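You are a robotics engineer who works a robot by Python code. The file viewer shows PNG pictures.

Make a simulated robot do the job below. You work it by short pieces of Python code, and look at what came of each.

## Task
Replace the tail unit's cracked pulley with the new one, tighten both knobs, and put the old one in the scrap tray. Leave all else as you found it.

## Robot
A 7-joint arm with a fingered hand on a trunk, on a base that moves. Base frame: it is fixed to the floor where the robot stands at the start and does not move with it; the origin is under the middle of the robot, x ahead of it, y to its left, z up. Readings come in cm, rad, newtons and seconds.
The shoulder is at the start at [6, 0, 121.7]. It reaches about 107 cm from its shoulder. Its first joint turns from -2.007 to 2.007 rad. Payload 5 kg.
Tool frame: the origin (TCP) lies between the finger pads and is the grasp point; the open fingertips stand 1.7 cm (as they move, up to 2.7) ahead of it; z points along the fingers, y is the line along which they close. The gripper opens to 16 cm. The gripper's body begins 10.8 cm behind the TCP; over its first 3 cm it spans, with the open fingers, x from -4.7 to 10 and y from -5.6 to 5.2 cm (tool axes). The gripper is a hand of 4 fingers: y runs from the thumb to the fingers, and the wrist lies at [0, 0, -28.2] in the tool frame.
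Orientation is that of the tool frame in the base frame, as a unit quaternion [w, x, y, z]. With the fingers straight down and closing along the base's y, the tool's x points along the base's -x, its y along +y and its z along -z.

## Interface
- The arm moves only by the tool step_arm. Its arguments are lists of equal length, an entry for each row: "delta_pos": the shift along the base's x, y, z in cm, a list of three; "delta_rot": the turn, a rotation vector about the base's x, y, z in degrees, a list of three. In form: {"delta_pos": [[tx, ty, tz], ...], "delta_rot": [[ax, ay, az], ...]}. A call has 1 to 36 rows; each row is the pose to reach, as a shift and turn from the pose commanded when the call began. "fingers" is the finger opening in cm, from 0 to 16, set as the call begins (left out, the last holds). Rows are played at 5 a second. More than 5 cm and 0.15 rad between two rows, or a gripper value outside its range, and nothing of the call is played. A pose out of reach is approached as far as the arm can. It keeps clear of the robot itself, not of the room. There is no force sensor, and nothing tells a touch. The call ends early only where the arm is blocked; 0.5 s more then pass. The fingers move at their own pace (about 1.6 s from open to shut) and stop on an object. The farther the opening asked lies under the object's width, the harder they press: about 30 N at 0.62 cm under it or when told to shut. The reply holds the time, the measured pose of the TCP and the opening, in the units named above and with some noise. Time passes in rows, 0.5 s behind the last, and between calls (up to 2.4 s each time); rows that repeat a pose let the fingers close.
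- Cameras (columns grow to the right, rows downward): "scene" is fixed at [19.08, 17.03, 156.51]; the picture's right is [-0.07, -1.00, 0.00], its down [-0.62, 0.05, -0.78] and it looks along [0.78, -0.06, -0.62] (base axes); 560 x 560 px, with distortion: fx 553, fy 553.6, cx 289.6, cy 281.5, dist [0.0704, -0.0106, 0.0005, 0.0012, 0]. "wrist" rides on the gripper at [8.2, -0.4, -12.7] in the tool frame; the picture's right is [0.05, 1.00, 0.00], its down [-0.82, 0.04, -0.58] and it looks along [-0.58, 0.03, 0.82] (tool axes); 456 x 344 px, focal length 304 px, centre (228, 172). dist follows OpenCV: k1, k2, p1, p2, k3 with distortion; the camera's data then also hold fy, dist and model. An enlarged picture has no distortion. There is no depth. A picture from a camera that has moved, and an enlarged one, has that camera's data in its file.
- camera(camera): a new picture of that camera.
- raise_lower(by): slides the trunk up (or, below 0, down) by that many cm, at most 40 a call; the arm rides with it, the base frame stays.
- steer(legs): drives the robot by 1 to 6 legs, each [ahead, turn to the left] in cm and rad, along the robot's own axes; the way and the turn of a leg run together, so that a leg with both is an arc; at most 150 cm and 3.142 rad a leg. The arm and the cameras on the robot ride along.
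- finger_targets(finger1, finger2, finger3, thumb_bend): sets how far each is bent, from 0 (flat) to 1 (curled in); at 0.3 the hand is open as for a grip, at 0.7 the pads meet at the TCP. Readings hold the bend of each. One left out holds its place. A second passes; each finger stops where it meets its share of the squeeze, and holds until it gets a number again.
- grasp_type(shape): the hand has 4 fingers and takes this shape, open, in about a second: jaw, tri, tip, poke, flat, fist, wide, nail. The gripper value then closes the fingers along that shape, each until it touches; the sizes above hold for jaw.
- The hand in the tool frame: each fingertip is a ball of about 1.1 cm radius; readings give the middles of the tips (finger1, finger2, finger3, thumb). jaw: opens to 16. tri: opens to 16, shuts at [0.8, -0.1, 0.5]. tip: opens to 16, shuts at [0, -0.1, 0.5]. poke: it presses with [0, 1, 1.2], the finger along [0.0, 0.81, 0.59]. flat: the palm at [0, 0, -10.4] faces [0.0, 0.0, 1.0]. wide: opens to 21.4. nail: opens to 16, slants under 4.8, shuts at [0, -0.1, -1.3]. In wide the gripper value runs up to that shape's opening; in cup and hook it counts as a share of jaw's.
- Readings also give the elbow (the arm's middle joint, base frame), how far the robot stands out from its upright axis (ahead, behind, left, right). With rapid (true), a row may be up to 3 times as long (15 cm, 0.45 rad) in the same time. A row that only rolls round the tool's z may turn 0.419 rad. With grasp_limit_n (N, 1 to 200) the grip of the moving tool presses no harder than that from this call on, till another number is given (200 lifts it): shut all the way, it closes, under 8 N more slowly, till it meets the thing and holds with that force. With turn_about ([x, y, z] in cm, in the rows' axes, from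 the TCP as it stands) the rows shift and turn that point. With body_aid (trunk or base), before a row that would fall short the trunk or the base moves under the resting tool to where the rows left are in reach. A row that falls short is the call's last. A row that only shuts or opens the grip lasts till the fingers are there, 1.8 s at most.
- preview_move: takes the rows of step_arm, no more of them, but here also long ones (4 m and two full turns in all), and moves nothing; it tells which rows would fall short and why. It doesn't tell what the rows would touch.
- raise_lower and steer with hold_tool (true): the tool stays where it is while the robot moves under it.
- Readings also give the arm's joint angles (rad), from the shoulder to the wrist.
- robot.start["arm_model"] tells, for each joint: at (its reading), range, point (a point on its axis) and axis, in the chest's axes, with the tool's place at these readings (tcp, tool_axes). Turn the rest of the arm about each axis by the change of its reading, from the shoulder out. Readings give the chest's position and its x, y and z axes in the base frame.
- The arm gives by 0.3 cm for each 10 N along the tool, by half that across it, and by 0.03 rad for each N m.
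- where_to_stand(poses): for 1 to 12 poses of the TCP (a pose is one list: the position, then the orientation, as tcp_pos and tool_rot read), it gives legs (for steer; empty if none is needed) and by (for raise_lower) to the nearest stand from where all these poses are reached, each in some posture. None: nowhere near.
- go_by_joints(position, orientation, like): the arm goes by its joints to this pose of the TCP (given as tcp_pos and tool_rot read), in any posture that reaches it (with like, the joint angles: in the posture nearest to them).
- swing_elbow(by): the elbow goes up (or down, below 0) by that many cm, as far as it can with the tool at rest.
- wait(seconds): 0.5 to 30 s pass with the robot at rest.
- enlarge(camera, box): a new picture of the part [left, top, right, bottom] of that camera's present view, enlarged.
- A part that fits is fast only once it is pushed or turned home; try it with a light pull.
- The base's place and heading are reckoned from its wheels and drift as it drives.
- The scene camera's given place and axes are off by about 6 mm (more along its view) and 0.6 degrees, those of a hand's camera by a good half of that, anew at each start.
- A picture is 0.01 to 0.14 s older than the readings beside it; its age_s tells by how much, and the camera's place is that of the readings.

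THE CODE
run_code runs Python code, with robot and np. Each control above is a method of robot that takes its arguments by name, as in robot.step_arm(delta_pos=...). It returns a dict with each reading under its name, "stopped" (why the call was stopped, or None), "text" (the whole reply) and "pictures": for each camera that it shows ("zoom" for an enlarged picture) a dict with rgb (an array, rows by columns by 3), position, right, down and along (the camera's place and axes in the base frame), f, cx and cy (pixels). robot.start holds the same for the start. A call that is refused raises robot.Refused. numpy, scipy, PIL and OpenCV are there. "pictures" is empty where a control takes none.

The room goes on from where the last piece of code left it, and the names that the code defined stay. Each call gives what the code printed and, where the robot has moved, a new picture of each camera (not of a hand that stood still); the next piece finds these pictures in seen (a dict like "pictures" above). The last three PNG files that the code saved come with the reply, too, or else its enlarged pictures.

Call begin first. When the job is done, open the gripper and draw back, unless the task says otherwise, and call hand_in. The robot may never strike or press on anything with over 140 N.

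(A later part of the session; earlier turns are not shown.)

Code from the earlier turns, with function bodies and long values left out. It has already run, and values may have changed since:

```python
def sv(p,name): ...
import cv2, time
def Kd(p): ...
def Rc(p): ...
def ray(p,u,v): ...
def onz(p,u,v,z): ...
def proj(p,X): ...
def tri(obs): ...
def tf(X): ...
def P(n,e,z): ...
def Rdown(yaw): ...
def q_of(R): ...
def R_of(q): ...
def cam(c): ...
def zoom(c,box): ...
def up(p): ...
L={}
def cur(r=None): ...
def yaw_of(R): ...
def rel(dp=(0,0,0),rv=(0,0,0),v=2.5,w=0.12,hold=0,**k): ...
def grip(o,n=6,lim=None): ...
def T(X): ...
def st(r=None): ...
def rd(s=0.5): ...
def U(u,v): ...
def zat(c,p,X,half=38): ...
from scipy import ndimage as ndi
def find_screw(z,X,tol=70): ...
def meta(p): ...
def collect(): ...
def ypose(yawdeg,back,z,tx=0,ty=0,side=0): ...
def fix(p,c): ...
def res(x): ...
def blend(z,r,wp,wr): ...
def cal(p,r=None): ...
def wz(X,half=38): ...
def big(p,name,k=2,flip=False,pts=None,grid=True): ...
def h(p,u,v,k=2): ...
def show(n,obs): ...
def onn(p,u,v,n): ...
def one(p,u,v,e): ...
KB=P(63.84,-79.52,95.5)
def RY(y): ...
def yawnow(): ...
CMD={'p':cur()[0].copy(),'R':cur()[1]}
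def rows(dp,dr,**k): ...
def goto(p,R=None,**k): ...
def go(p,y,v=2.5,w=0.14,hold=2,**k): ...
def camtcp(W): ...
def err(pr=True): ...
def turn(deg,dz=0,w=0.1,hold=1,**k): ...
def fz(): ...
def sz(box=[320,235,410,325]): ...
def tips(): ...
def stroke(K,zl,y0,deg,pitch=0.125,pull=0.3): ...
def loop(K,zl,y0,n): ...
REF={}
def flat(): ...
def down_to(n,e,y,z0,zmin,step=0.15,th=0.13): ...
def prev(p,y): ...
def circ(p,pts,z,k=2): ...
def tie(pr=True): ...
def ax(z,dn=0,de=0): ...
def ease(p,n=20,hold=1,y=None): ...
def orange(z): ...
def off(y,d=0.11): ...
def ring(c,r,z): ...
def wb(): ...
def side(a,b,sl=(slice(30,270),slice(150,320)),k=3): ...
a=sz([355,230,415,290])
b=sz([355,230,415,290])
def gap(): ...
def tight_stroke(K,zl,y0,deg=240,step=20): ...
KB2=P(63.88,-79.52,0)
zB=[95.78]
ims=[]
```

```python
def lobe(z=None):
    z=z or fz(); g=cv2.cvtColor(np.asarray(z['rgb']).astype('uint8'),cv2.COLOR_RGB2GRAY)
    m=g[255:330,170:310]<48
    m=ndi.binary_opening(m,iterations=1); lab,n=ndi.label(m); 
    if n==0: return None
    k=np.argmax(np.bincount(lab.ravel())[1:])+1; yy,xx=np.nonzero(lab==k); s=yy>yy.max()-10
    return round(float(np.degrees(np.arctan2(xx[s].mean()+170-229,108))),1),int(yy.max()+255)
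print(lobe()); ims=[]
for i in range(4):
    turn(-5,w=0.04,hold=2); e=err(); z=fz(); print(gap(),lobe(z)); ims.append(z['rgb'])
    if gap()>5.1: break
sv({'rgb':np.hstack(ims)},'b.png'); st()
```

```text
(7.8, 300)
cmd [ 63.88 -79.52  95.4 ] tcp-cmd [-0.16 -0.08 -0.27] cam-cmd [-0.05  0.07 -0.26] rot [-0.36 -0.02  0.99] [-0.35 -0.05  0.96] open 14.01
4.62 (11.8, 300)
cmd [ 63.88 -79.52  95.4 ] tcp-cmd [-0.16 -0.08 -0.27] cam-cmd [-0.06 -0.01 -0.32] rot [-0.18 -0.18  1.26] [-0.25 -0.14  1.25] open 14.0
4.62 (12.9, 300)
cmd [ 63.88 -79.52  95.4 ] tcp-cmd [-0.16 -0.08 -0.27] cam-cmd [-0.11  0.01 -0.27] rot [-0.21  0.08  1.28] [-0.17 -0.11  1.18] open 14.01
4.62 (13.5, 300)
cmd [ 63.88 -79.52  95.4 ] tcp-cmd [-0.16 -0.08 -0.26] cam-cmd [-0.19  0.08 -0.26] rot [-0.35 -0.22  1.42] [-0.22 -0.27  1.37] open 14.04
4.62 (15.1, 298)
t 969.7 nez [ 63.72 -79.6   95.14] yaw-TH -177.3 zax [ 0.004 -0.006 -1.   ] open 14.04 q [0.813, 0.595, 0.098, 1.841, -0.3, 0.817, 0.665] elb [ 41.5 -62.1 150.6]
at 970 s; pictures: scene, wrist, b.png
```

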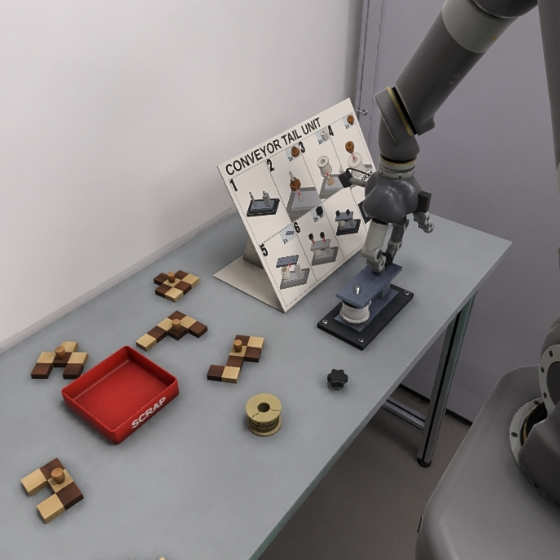

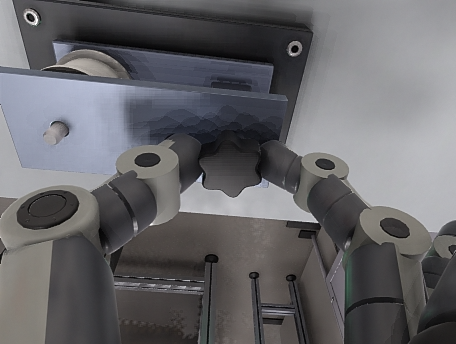

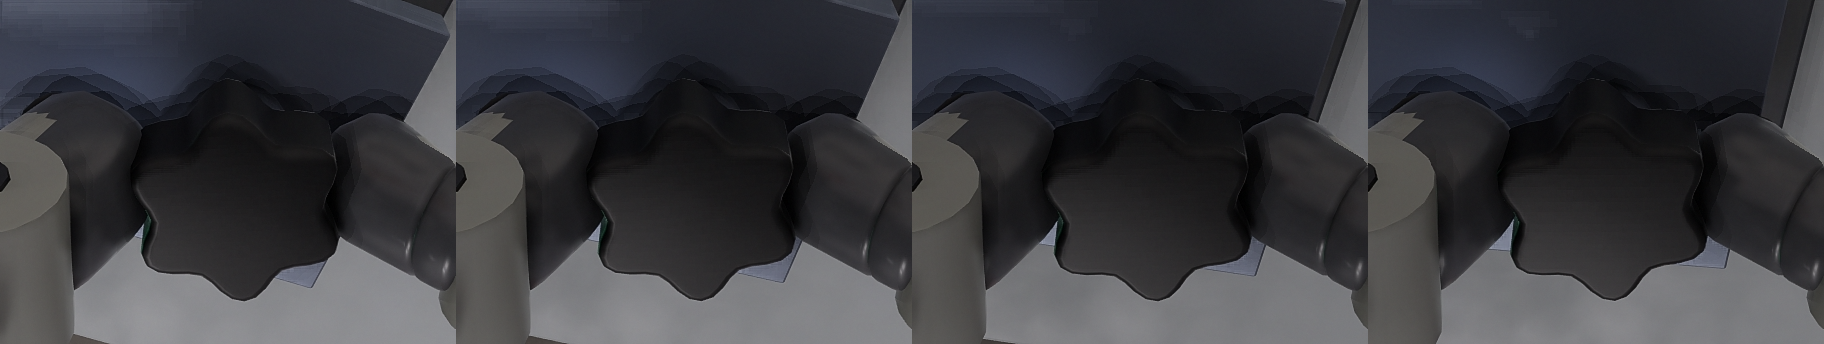

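```python
ims=[]; l0=lobe()[0]
for i in range(6):
    turn(-5,w=0.04,hold=2); e=err(); z=fz(); l=lobe(z); print(gap(),l); ims.append(z['rgb'])
    if gap()>5.0 or l[0]-l0>3.8 or l[0]>22: break
    l0=l[0]
sv({'rgb':np.hstack(ims[-4:])},'b.png'); st()
```

```text
cmd [ 63.88 -79.52  95.4 ] tcp-cmd [-0.16 -0.09 -0.26] cam-cmd [-0.01  0.02 -0.34] rot [-0.31 -0.11  1.39] [-0.22 -0.04  1.48] open 14.03
4.62 (16.2, 297)
cmd [ 63.88 -79.52  95.4 ] tcp-cmd [-0.16 -0.09 -0.26] cam-cmd [-0.08  0.06 -0.37] rot [-0.2   0.11  1.24] [-0.2  -0.01  1.19] open 14.03
4.62 (17.5, 295)
cmd [ 63.88 -79.52  95.4 ] tcp-cmd [-0.16 -0.09 -0.26] cam-cmd [-0.11  0.04 -0.3 ] rot [-0.14  0.22  1.49] [-0.18  0.14  1.51] open 14.03
4.62 (17.9, 295)
cmd [ 63.88 -79.52  95.4 ] tcp-cmd [-0.18 -0.08 -0.25] cam-cmd [-0.12  0.06 -0.37] rot [-0.51  0.06  1.7 ] [-0.66 -0.1   1.69] open 14.04
4.62 (-12.1, 276)
cmd [ 63.88 -79.52  95.4 ] tcp-cmd [-0.26  0.01 -0.19] cam-cmd [-0.14  0.08 -0.23] rot [-0.39 -0.14  1.51] [-0.48 -0.26  1.53] open 14.1
5.0 (6.0, 290)
t 975.3 nez [ 63.62 -79.51  95.21] yaw-TH 157.8 zax [ 0.003 -0.007 -1.   ] open 14.1 q [0.74, 0.59, 0.005, 1.847, -0.223, 0.813, 1.04] elb [ 42.1 -60.7 150.9]
at 975 s; pictures: scene, wrist, b.png
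```

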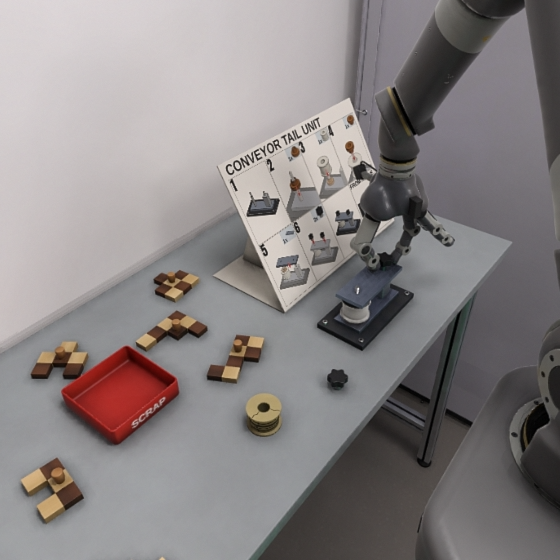

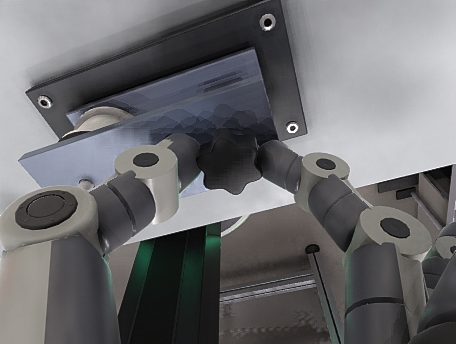

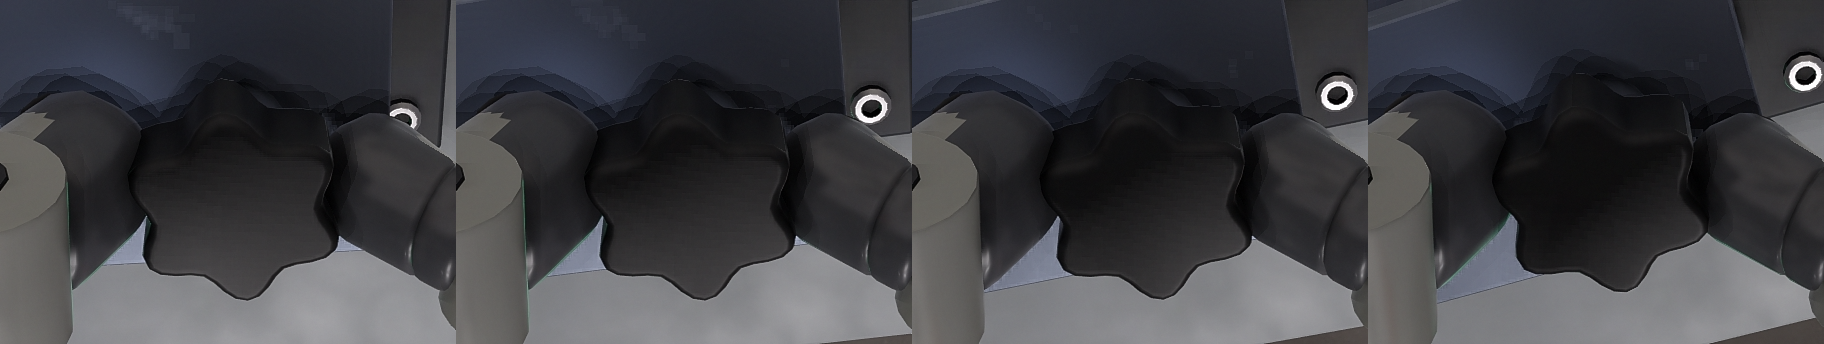

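```python
grip(5.0,n=5); err(); rel([0,0,5],v=1.5,hold=2); a=sz([355,230,415,290])
E=[]
base=P(62,-66,101)
go(base,-265.5)
for d in [(0,0,1),(0,0,0),(1,0,0),(0,0,0),(0,1,0),(0,0,0),(-1,0,0),(0,0,0),(0,-1,0),(0,0,0)]:
    goto(base+P(*d),hold=2); E.append(err(False))
E=np.array(E); print(E.mean(0).round(2),E.std(0).round(2)); st(); print(L['r']['chest position'],L['r']['trunk travel left (down, up)'])
sv({'rgb':np.hstack([a['rgb'],sz([355,230,415,290])['rgb']])},'a.png')
```

```text
cmd [ 63.88 -79.52  95.4 ] tcp-cmd [-0.11  0.05 -0.39] cam-cmd [-0.06  0.11 -0.4 ] rot [-0.23 -0.12 -0.14] [-0.26 -0.27 -0.08] open 5.09
[-0.03  0.07 -0.34 -0.05  0.09 -0.3  -0.06  0.01 -0.05 -0.05  0.05 -0.02] [0.1  0.08 0.05 0.05 0.08 0.06 0.07 0.03 0.   0.05 0.04 0.05]
t 989.5 nez [ 61.85 -65.84 100.66] yaw-TH 94.4 zax [-0.001 -0.003 -1.   ] open 5.1 q [0.347, 0.319, -0.204, 2.124, -0.119, 0.822, 2.257] elb [ 37.9 -50.4 156.2]
[44.71, -16.9, 120.64] [-81.6, 17.4]
at 990 s; pictures: scene, wrist, a.png
```

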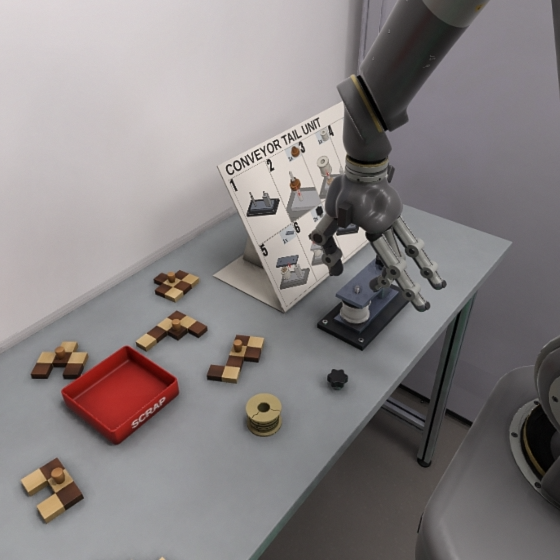

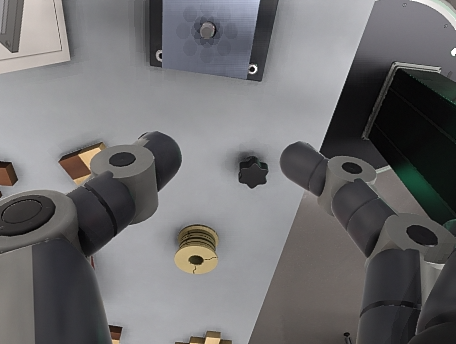

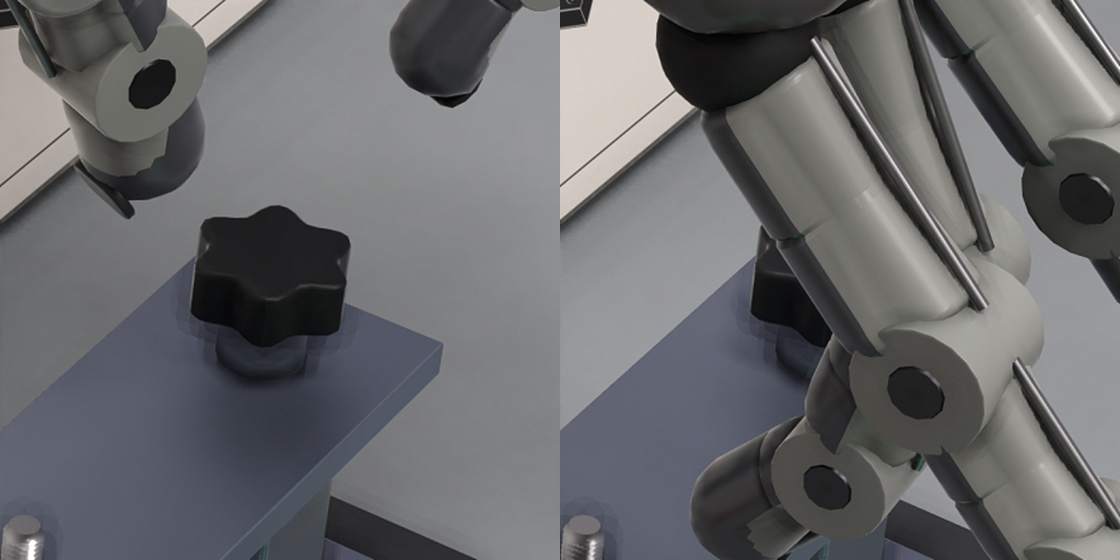

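```python
CMD['p']=CMD['p']+P(-0.04,0.06,-0.32)
go(P(58,-56,100),-265.5); go(P(58,-56,91),-265.5); err()
z=wz(P(58,-56,87.3),70); big(z,'a.png',pts=[P(58,-56,87.35)])
go(P(58,-56,87.33),-265.5,v=0.8); err(); st()
sv({'rgb':np.hstack([REF['KA_hand']['rgb'],REF['KA_table']['rgb'],fz()['rgb']])},'b.png')
```

```text
cmd [ 58. -56.  91.] tcp-cmd [-0.08 -0.15  0.06] cam-cmd [-0.09 -0.07  0.05] rot [ 0.    0.   -0.05] [-0.05  0.17  0.  ] open 5.1
cmd [ 58.   -56.    87.33] tcp-cmd [ 0.   -0.04  0.06] cam-cmd [-0.1   0.03  0.  ] rot [-0.11 -0.05 -0.05] [-0.    0.13 -0.03] open 5.1
t 994.0 nez [ 58.   -56.04  87.39] yaw-TH 94.4 zax [ 0.001 -0.002 -1.   ] open 5.1 q [0.262, 0.515, -0.087, 2.361, 0.08, 0.311, 2.515] elb [ 45.6 -50.2 152.7]
at 994 s; pictures: scene, wrist, a.png, b.png
```

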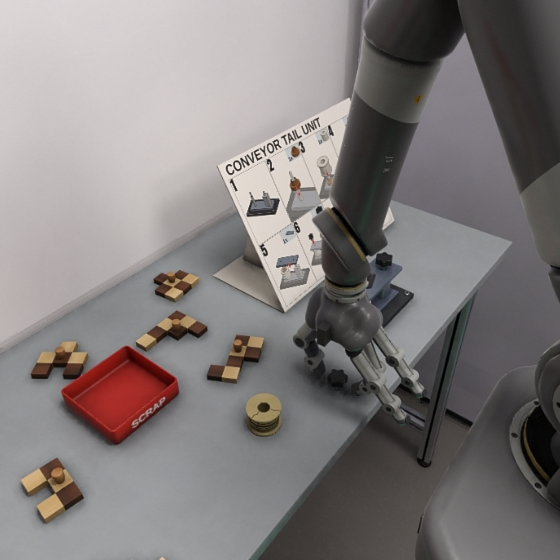

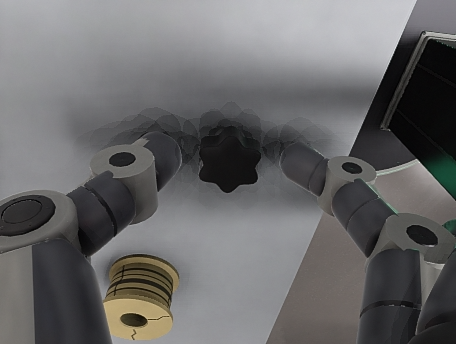

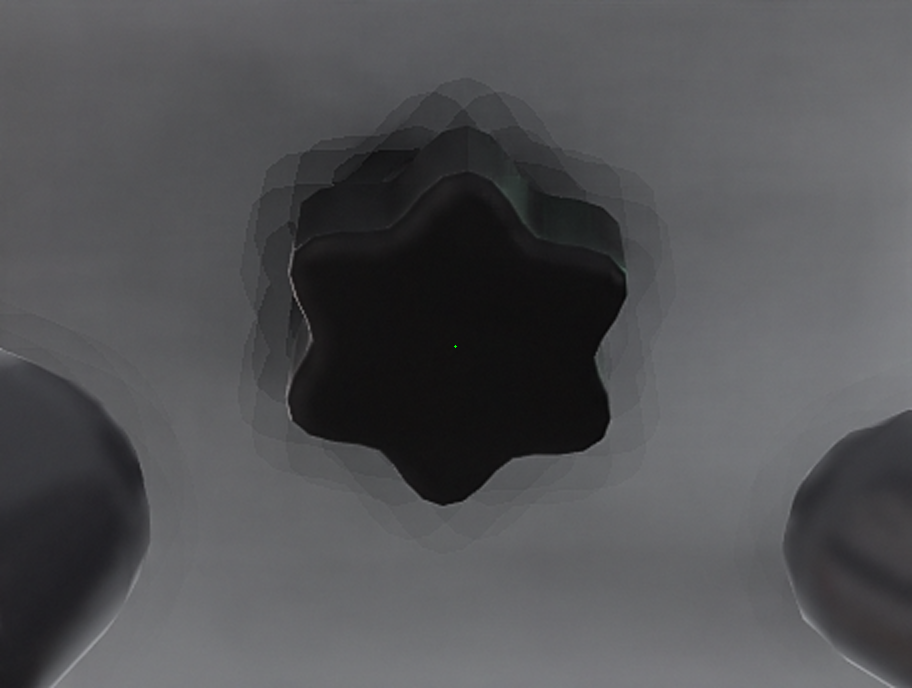

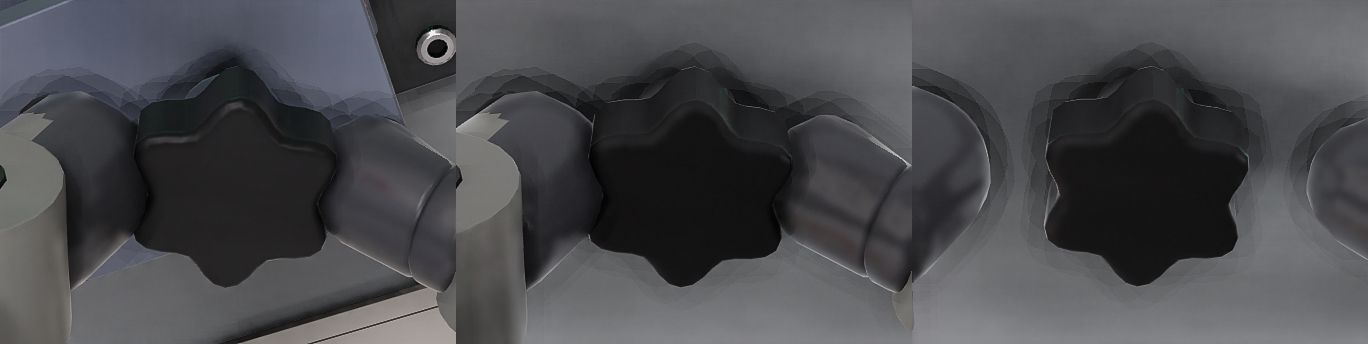

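```python
grip(0,n=1); flat(); tips(); i0=fz()
go(P(58,-56,90),-265.5,v=0.8,hold=0); go(P(58,-56,102),-265.5,hold=0)
go(ax(102,0.05),-25.5); go(ax(97.2,0.05),-25.5,v=0.8); rd(); err(); tips(); d=tie()
sv({'rgb':np.hstack([REF['KA_hand']['rgb'],i0['rgb'],fz()['rgb']])},'b.png'); zs=sz([330,250,390,310])
im=np.asarray(zs['rgb']).copy()
# vertical through the stud tip
o=onz(zs,256,340,94.35)
for zz in np.arange(93.2,97.6,0.2):
    u,v=proj(zs,[o[0],o[1],zz])[0]; cv2.circle(im,(int(round(u)),int(round(v))),1,(0,255,0),-1)
sv({'rgb':cv2.resize(im[120:440,100:420],None,fx=3,fy=3,interpolation=cv2.INTER_CUBIC)},'a.png')
```

```text
tips [-0.05, 2.16, 0.45] [0.02, -2.5, 0.38] idle [12.65, -1.57] [12.58, -1.54]
cmd [ 63.89 -70.54  97.2 ] tcp-cmd [-0.11 -0.1  -0.04] cam-cmd [-0.03 -0.02 -0.01] rot [ 0.44 -0.18 -0.22] [ 0.38  0.04 -0.31] open 14.01
tips [-0.05, 2.16, 0.45] [0.02, -2.5, 0.38] idle [12.65, -1.57] [12.58, -1.54]
tie [[-0.02, 0.02], [-0.01, -0.02], [-0.02, 0.03]]
at 1010 s; pictures: scene, wrist, b.png, a.png
```

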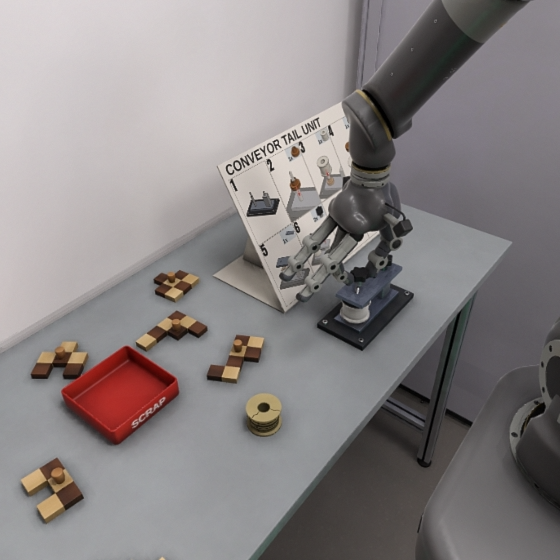

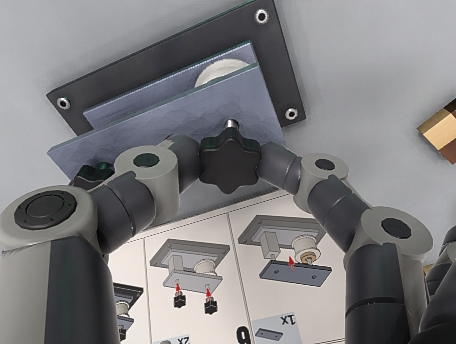

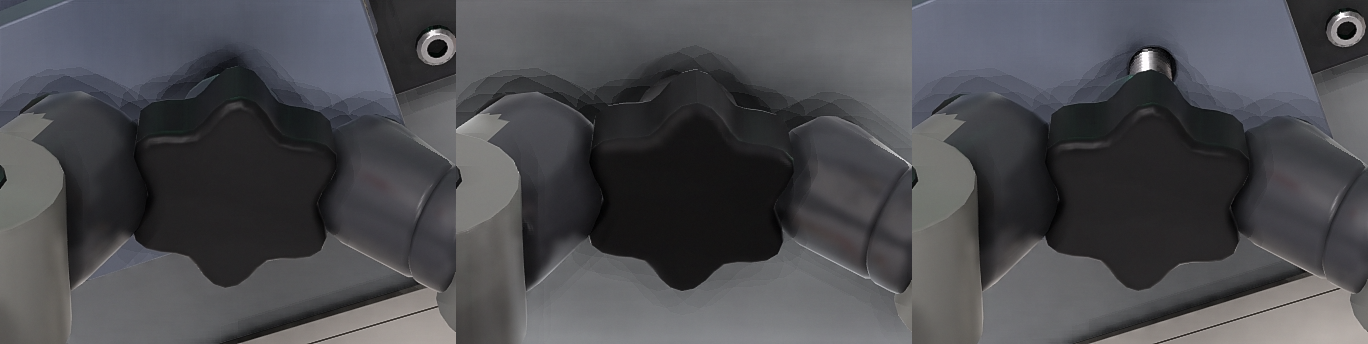

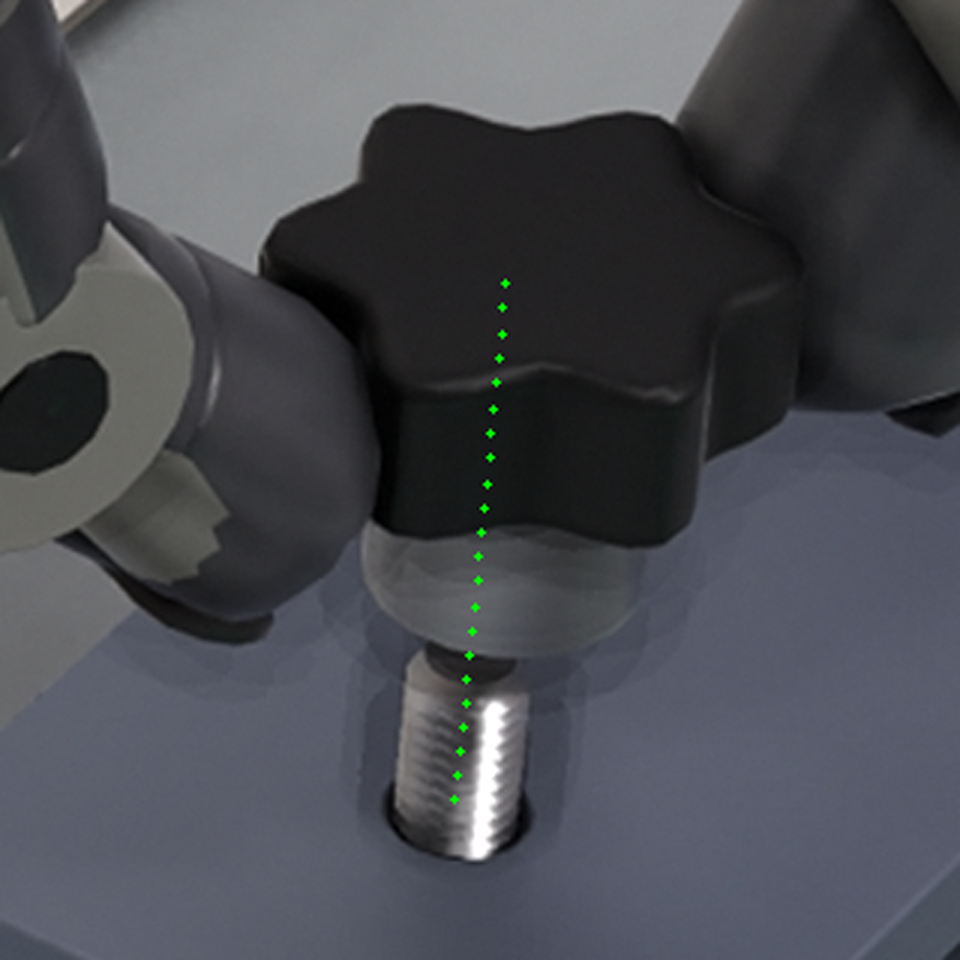

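```python
kn,ke=64.03,-70.53
go(P(kn,ke,96.9),-25.5,v=0.3,hold=2); a=sz([330,250,390,310])
touch=None
for zz in (96.7,96.5,96.35,96.2,96.05,95.9,95.75,95.6,95.45):
    go(P(kn,ke,zz),-25.5,v=0.3,hold=1); e=err()
    if (e[2]+e[5])/2>0.15: touch=zz+(e[2]+e[5])/2; break
b=sz([330,250,390,310]); print(touch); ims=[a['rgb'],b['rgb']]
if touch and touch<96.15:
    go(P(63.92,-70.54,touch-0.17),-25.5,v=0.3,hold=1)
    for i in range(4):
        turn(-60,dz=-0.021,w=0.12); err()
    tips(); rel([0,0,0.45],v=0.2,hold=2); err(); ims.append(sz([330,250,390,310])['rgb']); rel([0,0,-0.3],hold=1)
sv({'rgb':np.hstack(ims)},'a.png'); sv(fz(),'b.png')
```

```text
cmd [ 64.03 -70.53  96.7 ] tcp-cmd [-0.19  0.    0.02] cam-cmd [-0.06  0.09  0.1 ] rot [ 0.44 -0.18 -0.22] [ 0.41 -0.02 -0.11] open 14.01
cmd [ 64.03 -70.53  96.5 ] tcp-cmd [-0.08 -0.09 -0.1 ] cam-cmd [-0.15  0.01 -0.09] rot [ 0.44 -0.18 -0.22] [ 0.4  -0.03 -0.17] open 14.01
cmd [ 64.03 -70.53  96.35] tcp-cmd [-0.   -0.07 -0.05] cam-cmd [-0.17  0.   -0.03] rot [ 0.44 -0.18 -0.22] [ 0.39 -0.06 -0.23] open 14.01
cmd [ 64.03 -70.53  96.2 ] tcp-cmd [-0.1  -0.03 -0.06] cam-cmd [-0.09  0.05  0.09] rot [ 0.44 -0.18 -0.22] [ 0.44 -0.06 -0.15] open 14.01
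cmd [ 64.03 -70.53  96.05] tcp-cmd [ 0.06 -0.06  0.04] cam-cmd [ 0.02 -0.05  0.17] rot [ 0.44 -0.18 -0.22] [ 0.42 -0.05 -0.23] open 14.01
cmd [ 64.03 -70.53  95.9 ] tcp-cmd [-0.12 -0.07 -0.11] cam-cmd [-0.14  0.02 -0.1 ] rot [ 0.5  -0.09 -0.22] [ 0.37 -0.01 -0.31] open 14.0
cmd [ 64.03 -70.53  95.75] tcp-cmd [-0.11 -0.08  0.04] cam-cmd [-0.15  0.02  0.05] rot [ 0.53 -0.25 -0.22] [ 0.41 -0.05 -0.31] open 14.0
cmd [ 64.03 -70.53  95.6 ] tcp-cmd [-0.12 -0.07  0.17] cam-cmd [-0.15  0.02  0.18] rot [ 0.37 -0.27 -0.22] [ 0.33 -0.13 -0.32] open 14.0
95.77376073286639
cmd [ 63.92 -70.54  95.58] tcp-cmd [ 0.01 -0.16  0.12] cam-cmd [-0.08 -0.04  0.22] rot [ 0.07 -0.47  0.09] [ 0.03 -0.43 -0.09] open 13.98
cmd [ 63.92 -70.54  95.56] tcp-cmd [-0.03 -0.19  0.11] cam-cmd [-0.09  0.09  0.07] rot [-0.14 -0.21 -0.17] [-0.04 -0.14 -0.08] open 14.0
cmd [ 63.92 -70.54  95.54] tcp-cmd [-0.11 -0.02  0.26] cam-cmd [-0.08  0.08  0.26] rot [-0.3  -0.21 -0.11] [-0.3  -0.24 -0.17] open 13.99
cmd [ 63.92 -70.54  95.52] tcp-cmd [-0.09  0.04  0.25] cam-cmd [-0.11  0.11  0.31] rot [-0.39  0.33 -0.16] [-0.38  0.33 -0.09] open 13.99
tips [-0.05, 2.16, 0.45] [0.02, -2.5, 0.38] idle [12.65, -1.57] [12.58, -1.54]
cmd [ 63.92 -70.54  95.97] tcp-cmd [-0.1   0.04 -0.13] cam-cmd [-0.03  0.08 -0.21] rot [-0.18  0.42 -0.16] [-0.26  0.37 -0.11] open 14.01
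at 1025 s; pictures: scene, wrist, a.png, b.png
```

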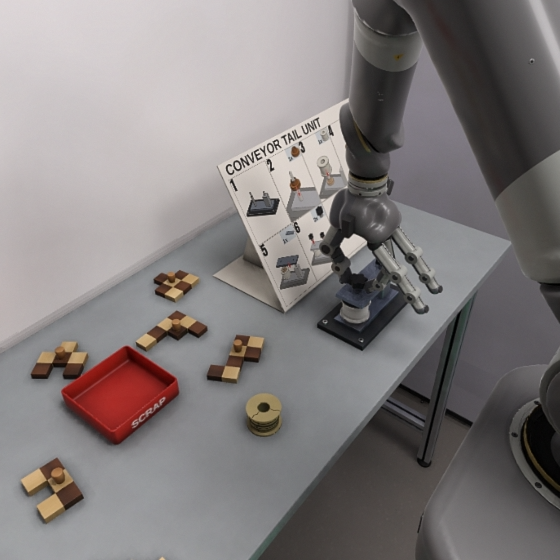

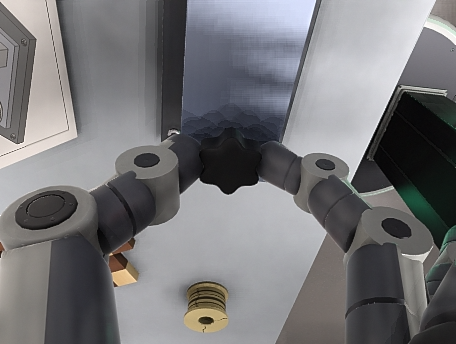

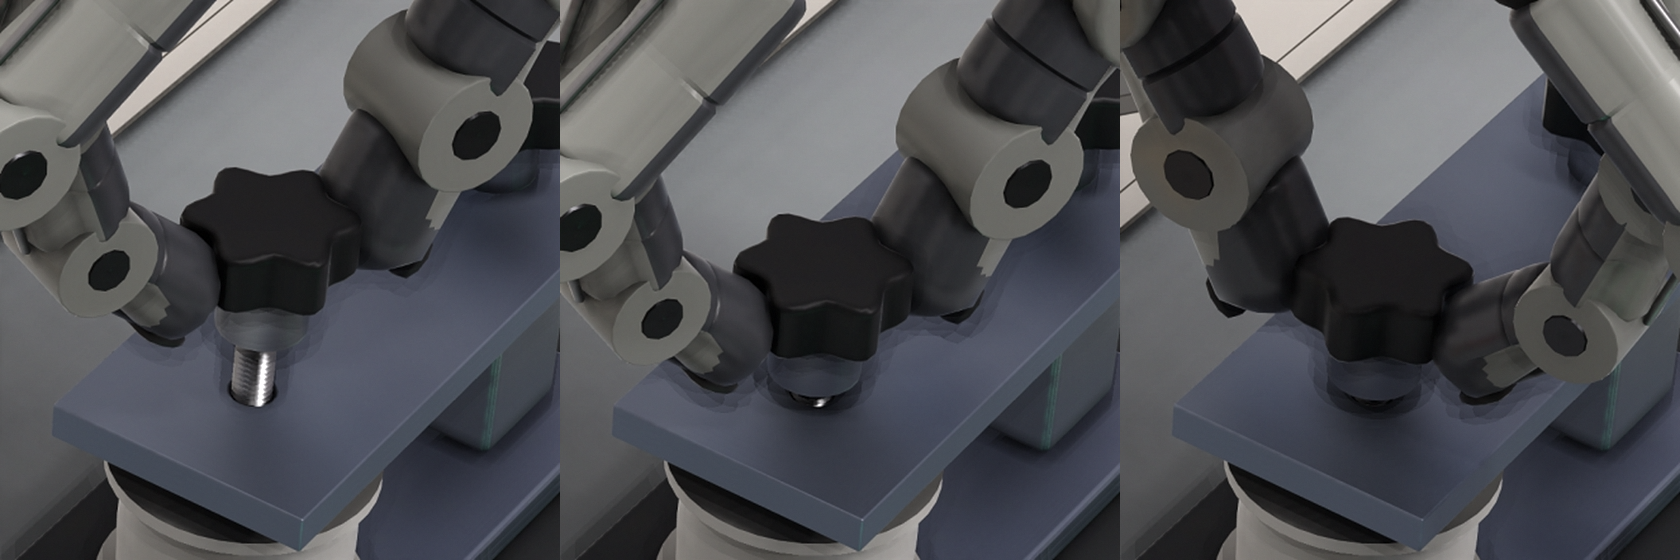

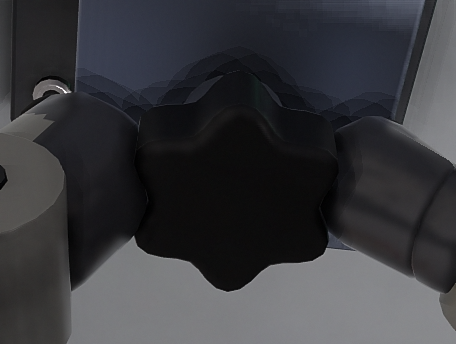

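```python
def tight_stroke(K,zl,y0,deg=240,step=20):
    grip(5.0,n=5)
    go(np.r_[K[:2],zl[0]+2.2],yawnow(),hold=0)
    go(np.r_[K[:2],zl[0]+2.2],y0,w=0.35,hold=1); e1=err(False)
    go(np.r_[K[:2],zl[0]+1.0],y0,v=1,hold=2); e2=err(False)
    dz=(e1[2]+e1[5]+e2[2]+e2[5])/4
    if abs(dz)>0.06: CMD['p']=CMD['p']+[0,0,0.8*dz]
    go(np.r_[K[:2],zl[0]],y0,v=1,hold=1)
    grip(0,n=1); flat(); tips(); g0=gap(); log=[]
    assert min(L['r']['fingertips'][0][1],L['r']['fingertips'][2][1])>11.9
    for i in range(int(deg/step)):
        dz=-0.125*step/360; turn(-step,dz=dz,w=0.09,hold=1); zl[0]+=dz
        e=err(False); lag=(e[8]+e[11])/2; log.append((round(lag,2),round(gap()-g0,2),round((e[2]+e[5])/2,2)))
        if lag>0.75 or gap()-g0>0.35:
            print([tuple(map(float,l)) for l in log]); print('RESIST at',(i+1)*step); return True
    print([tuple(map(float,l)) for l in log]); return False
KA2=P(63.88,-70.54,0); zA=[95.85]
ims=[]
for k in range(4):
    t_=tight_stroke(KA2,zA,-25.5,step=30); ims.append(sz([330,250,390,310])['rgb'][150:450,100:420])
    if t_: break
sv({'rgb':np.hstack(ims)},'a.png'); sv(fz(),'b.png'); print(zA)
```

```text
tips [0.03, 2.38, 0.54] [0.0, -2.26, 0.33] idle [12.58, -1.56] [12.59, -1.56]
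[(-0.3, 0.0, -0.1), (-0.05, 0.0, -0.01), (-0.08, 0.0, 0.03), (0.04, 0.0, -0.1), (0.04, 0.0, -0.12), (-0.15, 0.0, -0.03), (-0.04, 0.0, -0.07), (0.13, 0.03, -0.06)]
tips [-0.03, 2.36, 0.61] [0.02, -2.4, 0.35] idle [12.66, -1.59] [12.5, -1.57]
[(0.1, 0.0, -0.1), (0.06, -0.21, -0.19), (-0.22, -0.21, -0.14), (0.14, -0.21, -0.09), (-0.46, -0.21, -0.07), (0.01, -0.21, -0.08), (-0.31, -0.21, -0.05), (-0.25, -0.21, -0.04)]
tips [-0.09, 2.27, 0.65] [0.0, -2.47, 0.29] idle [12.51, -1.52] [12.57, -1.55]
[(0.26, 0.0, -0.1), (-0.04, 0.0, -0.04), (-0.44, -0.09, -0.04), (-0.09, -0.09, -0.02), (-0.04, -0.09, -0.06), (0.1, -0.09, -0.0), (-0.26, -0.09, -0.04), (-0.31, -0.09, -0.09)]
tips [0.01, 2.31, 0.55] [0.0, -2.43, 0.47] idle [12.68, -1.71] [12.57, -1.54]
[(0.03, 0.0, 0.03), (-0.12, 0.0, -0.16), (-0.16, 0.0, -0.1), (0.01, 0.0, -0.09), (0.07, 0.0, -0.01), (-0.24, 0.0, 0.0), (-0.01, 0.0, -0.02), (0.11, 0.0, 0.08)]
[95.51666666666651]
at 1122 s; pictures: scene, wrist, a.png, b.png
```

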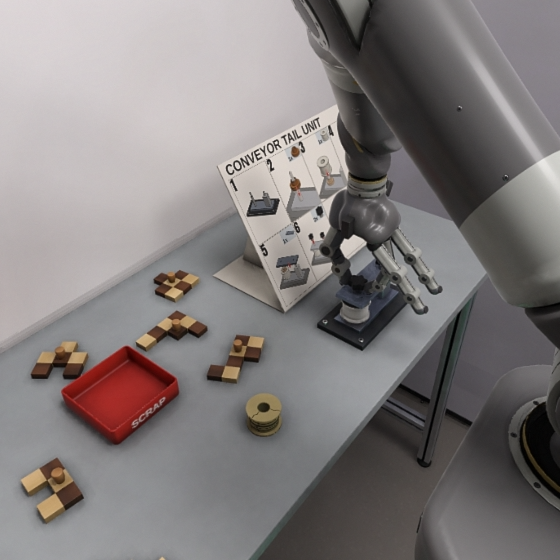

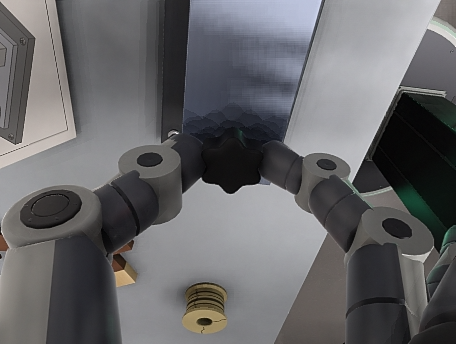

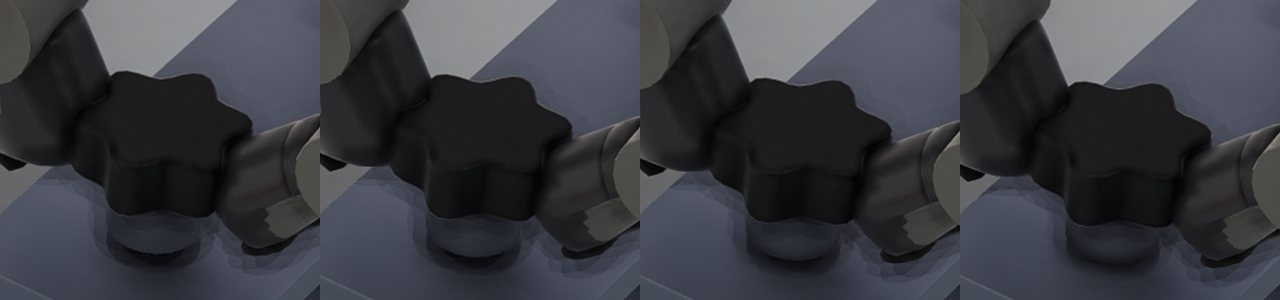

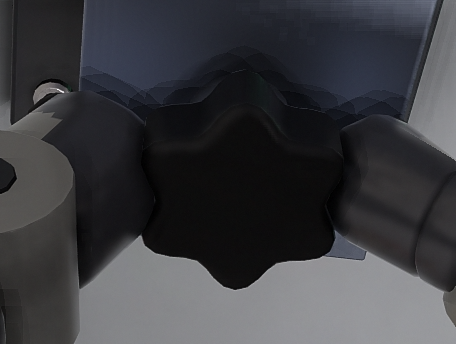

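```python
st()
ims=[]
for k in range(3):
    t_=tight_stroke(KA2,zA,-25.5,step=15); ims.append(sz([330,250,390,310])['rgb'])
    if t_: break
sv({'rgb':np.hstack(ims)},'a.png'); sv(fz(),'b.png'); print(zA); st()
```

```text
t 1121.5 nez [ 64.05 -70.55  95.6 ] yaw-TH 94.6 zax [-0.008 -0.001 -1.   ] open 13.97 q [-0.162, 0.724, -0.935, 2.009, 0.536, 0.974, 1.59] elb [ 50.6 -42.5 148.2]
tips [-0.02, 2.29, 0.5] [-0.02, -2.31, 0.26] idle [12.64, -1.61] [12.56, -1.64]
[(0.13, 0.0, -0.05), (-0.14, 0.12, -0.04), (0.1, -0.08, -0.01), (-0.31, -0.08, -0.11), (-0.16, -0.08, 0.0), (0.16, 0.08, -0.0), (0.04, 0.08, 0.06), (0.06, 0.08, -0.05), (-0.24, 0.08, -0.04), (-0.34, 0.08, -0.02), (-0.07, -0.01, -0.06), (0.09, -0.01, -0.11), (0.07, -0.01, -0.07), (0.2, -0.01, -0.01), (-0.24, -0.01, -0.03), (-0.28, -0.01, -0.01)]
tips [-0.07, 2.31, 0.61] [-0.05, -2.43, 0.31] idle [12.47, -1.43] [12.59, -1.57]
[(0.05, 0.01, -0.04), (-0.15, -0.06, -0.04), (0.12, -0.08, -0.09), (0.1, -0.08, -0.1), (0.31, -0.08, -0.09), (0.24, -0.08, -0.03), (0.46, -0.08, 0.0), (0.59, -0.08, -0.07), (0.92, -0.08, 0.01)]
RESIST at 135
[95.3864583333333]
t 1168.0 nez [ 63.91 -70.6   95.35] yaw-TH -159.6 zax [ 0.005 -0.003 -1.   ] open 14.0 q [0.126, 0.559, -0.555, 2.021, 0.251, 0.789, 0.058] elb [ 46.2 -48.9 152. ]
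at 1168 s; pictures: scene, wrist, a.png, b.png
```

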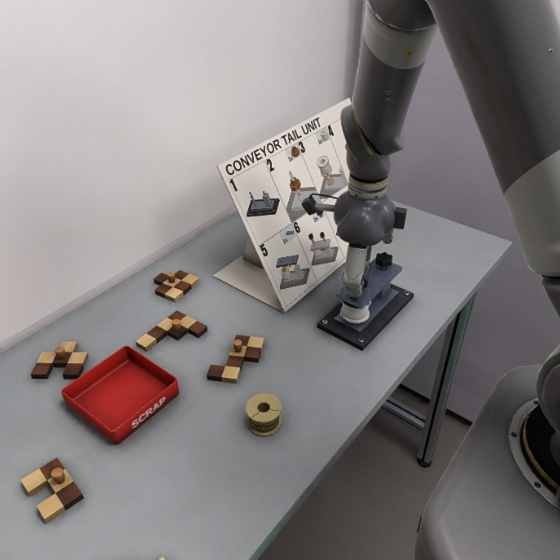

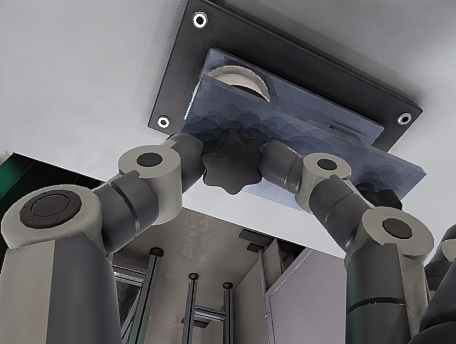

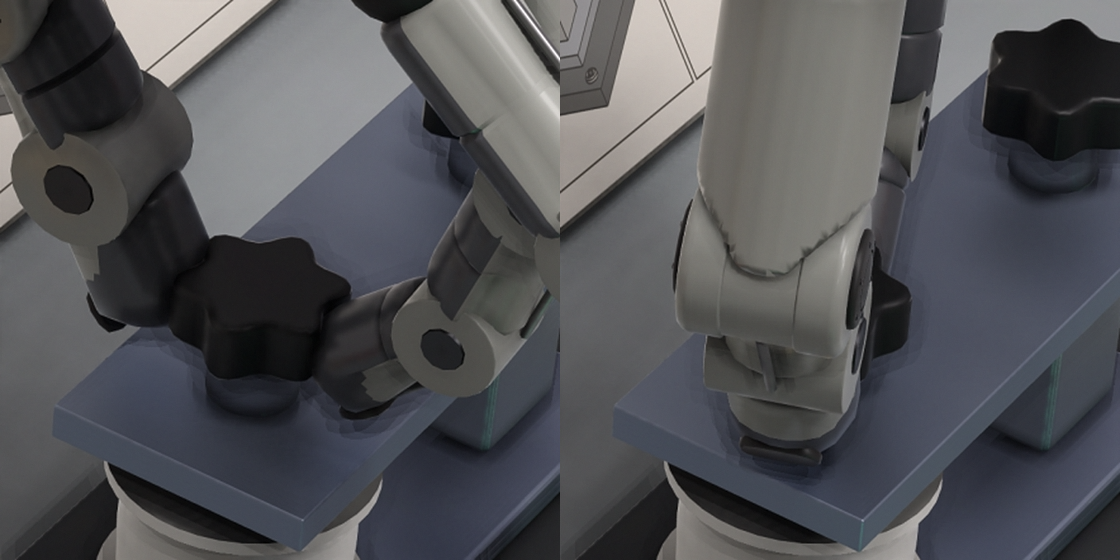

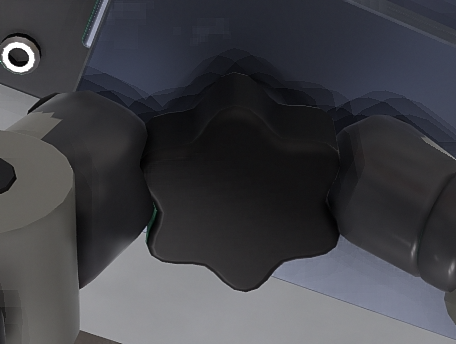

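```python
ims=[]; g0=gap()
for i in range(9):
    turn(-5,w=0.04,hold=2); e=err(); z=fz(); print(round(gap()-g0,2),lobe(z)); ims.append(z['rgb'])
    if gap()-g0>0.3 or (e[8]+e[11])/2>1.65: break
sv({'rgb':np.hstack(ims[-4:])},'b.png'); st()
```

```text
cmd [ 63.88 -70.54  95.39] tcp-cmd [ 0.04 -0.07 -0.04] cam-cmd [ 0.06  0.08 -0.01] rot [-0.1  -0.33  1.05] [-0.27 -0.18  1.11] open 14.0
0.0 (15.8, 289)
cmd [ 63.88 -70.54  95.39] tcp-cmd [ 0.04 -0.07 -0.04] cam-cmd [-0.04  0.14 -0.02] rot [-0.41 -0.46  0.96] [-0.37 -0.3   1.04] open 14.0
0.0 (16.1, 289)
cmd [ 63.88 -70.54  95.39] tcp-cmd [ 0.05 -0.07 -0.05] cam-cmd [ 0.08  0.13 -0.06] rot [-0.09 -0.21  1.29] [-0.15 -0.27  1.18] open 14.01
0.0 (17.4, 288)
cmd [ 63.88 -70.54  95.39] tcp-cmd [ 0.05 -0.07 -0.03] cam-cmd [-0.    0.07  0.02] rot [-0.25 -0.27  1.22] [-0.3  -0.19  1.01] open 14.01
0.0 (17.5, 288)
cmd [ 63.88 -70.54  95.39] tcp-cmd [ 0.01  0.03 -0.03] cam-cmd [-0.06  0.18  0.05] rot [-0.31 -0.1   1.34] [-0.27 -0.21  1.49] open 14.01
0.0 (18.9, 287)
cmd [ 63.88 -70.54  95.39] tcp-cmd [ 0.01  0.02 -0.01] cam-cmd [ 0.02  0.15 -0.12] rot [-0.47 -0.13  1.44] [-0.39 -0.11  1.3 ] open 14.02
0.0 (1.7, 287)
cmd [ 63.88 -70.54  95.39] tcp-cmd [ 0.01  0.02 -0.01] cam-cmd [-0.01  0.05  0.02] rot [-0.35  0.08  1.37] [-0.35  0.11  1.38] open 14.02
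0.0 (3.5, 288)
cmd [ 63.88 -70.54  95.39] tcp-cmd [-0.01  0.02 -0.01] cam-cmd [0.01 0.14 0.03] rot [-0.48 -0.09  1.47] [-0.63 -0.15  1.54] open 14.02
0.0 (-20.9, 261)
cmd [ 63.88 -70.54  95.39] tcp-cmd [-0.02  0.02  0.01] cam-cmd [ 0.08  0.19 -0.13] rot [-0.39 -0.14  1.89] [-0.31 -0.2   1.72] open 14.02
0.0 (5.4, 286)
t 1177.9 nez [ 63.86 -70.52  95.4 ] yaw-TH 156.4 zax [ 0.003 -0.007 -1.   ] open 14.02 q [-0.051, 0.635, -0.777, 2.021, 0.429, 0.867, 0.648] elb [ 48.8 -45.7 150.5]
at 1178 s; pictures: scene, wrist, b.png
```

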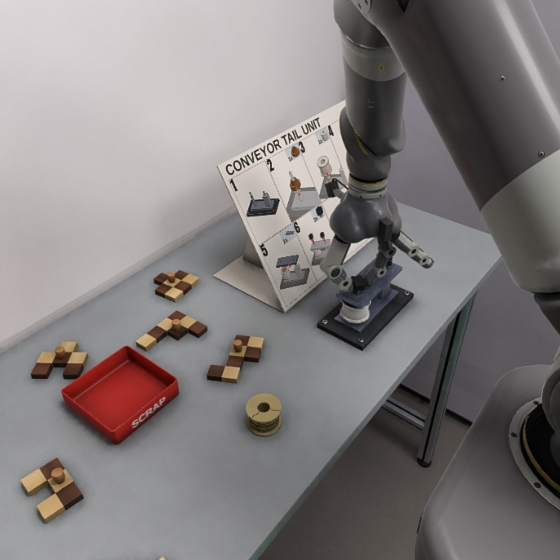

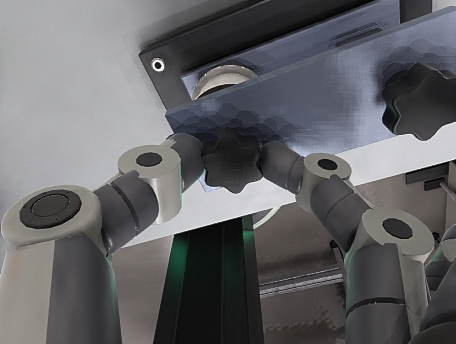

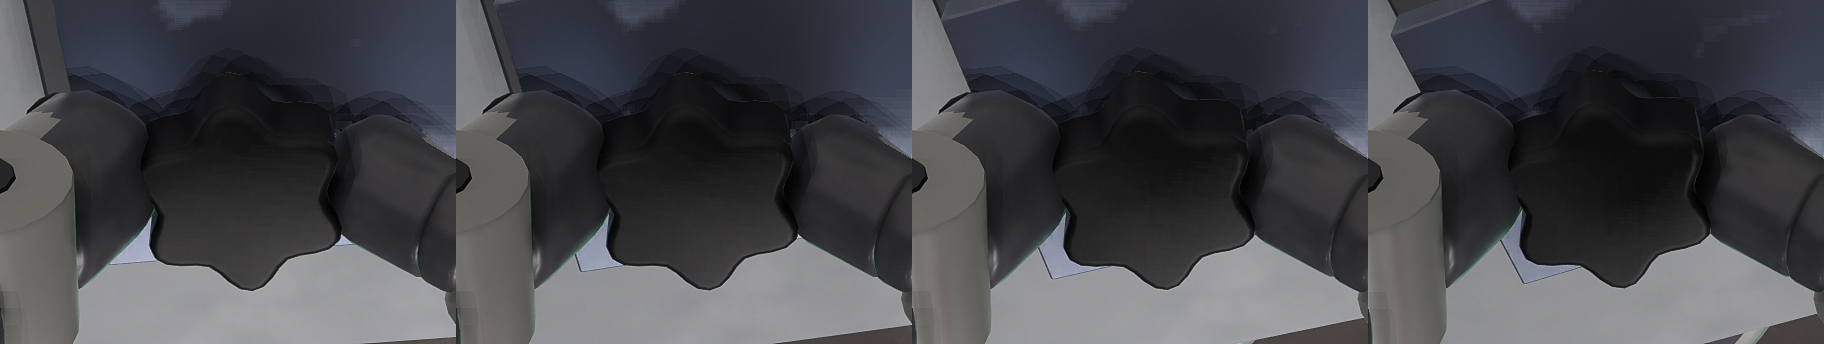

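```python
grip(5.0,n=5); rel([0,0,4],v=1.5,hold=1)
go(P(63.86,-79.52,99.5),-120); go(P(63.86,-79.52,97.5),-120); rd(); err(); st()
z=wz(KB,70); 
def star(c,a0): return [P(c[0]-1.68*np.sin(np.radians(a0+60*k)),c[1]+1.68*np.cos(np.radians(a0+60*k)),95.5) for k in range(6)]
big(z,'a.png',pts=star((63.84,-79.52),-120+30))
```

```text
cmd [ 63.86 -79.52  97.5 ] tcp-cmd [ 0.01 -0.07 -0.08] cam-cmd [-0.07  0.15 -0.02] rot [-0.1  -0.13 -0.14] [-0.17 -0.16 -0.09] open 5.0
t 1186.2 nez [ 63.87 -79.59  97.42] yaw-TH -120.1 zax [ 0.002 -0.002 -1.   ] open 5.0 q [0.407, 0.59, -0.415, 1.834, 0.084, 0.909, -0.682] elb [ 45.6 -55.  151. ]
at 1186 s; pictures: scene, wrist, a.png
```

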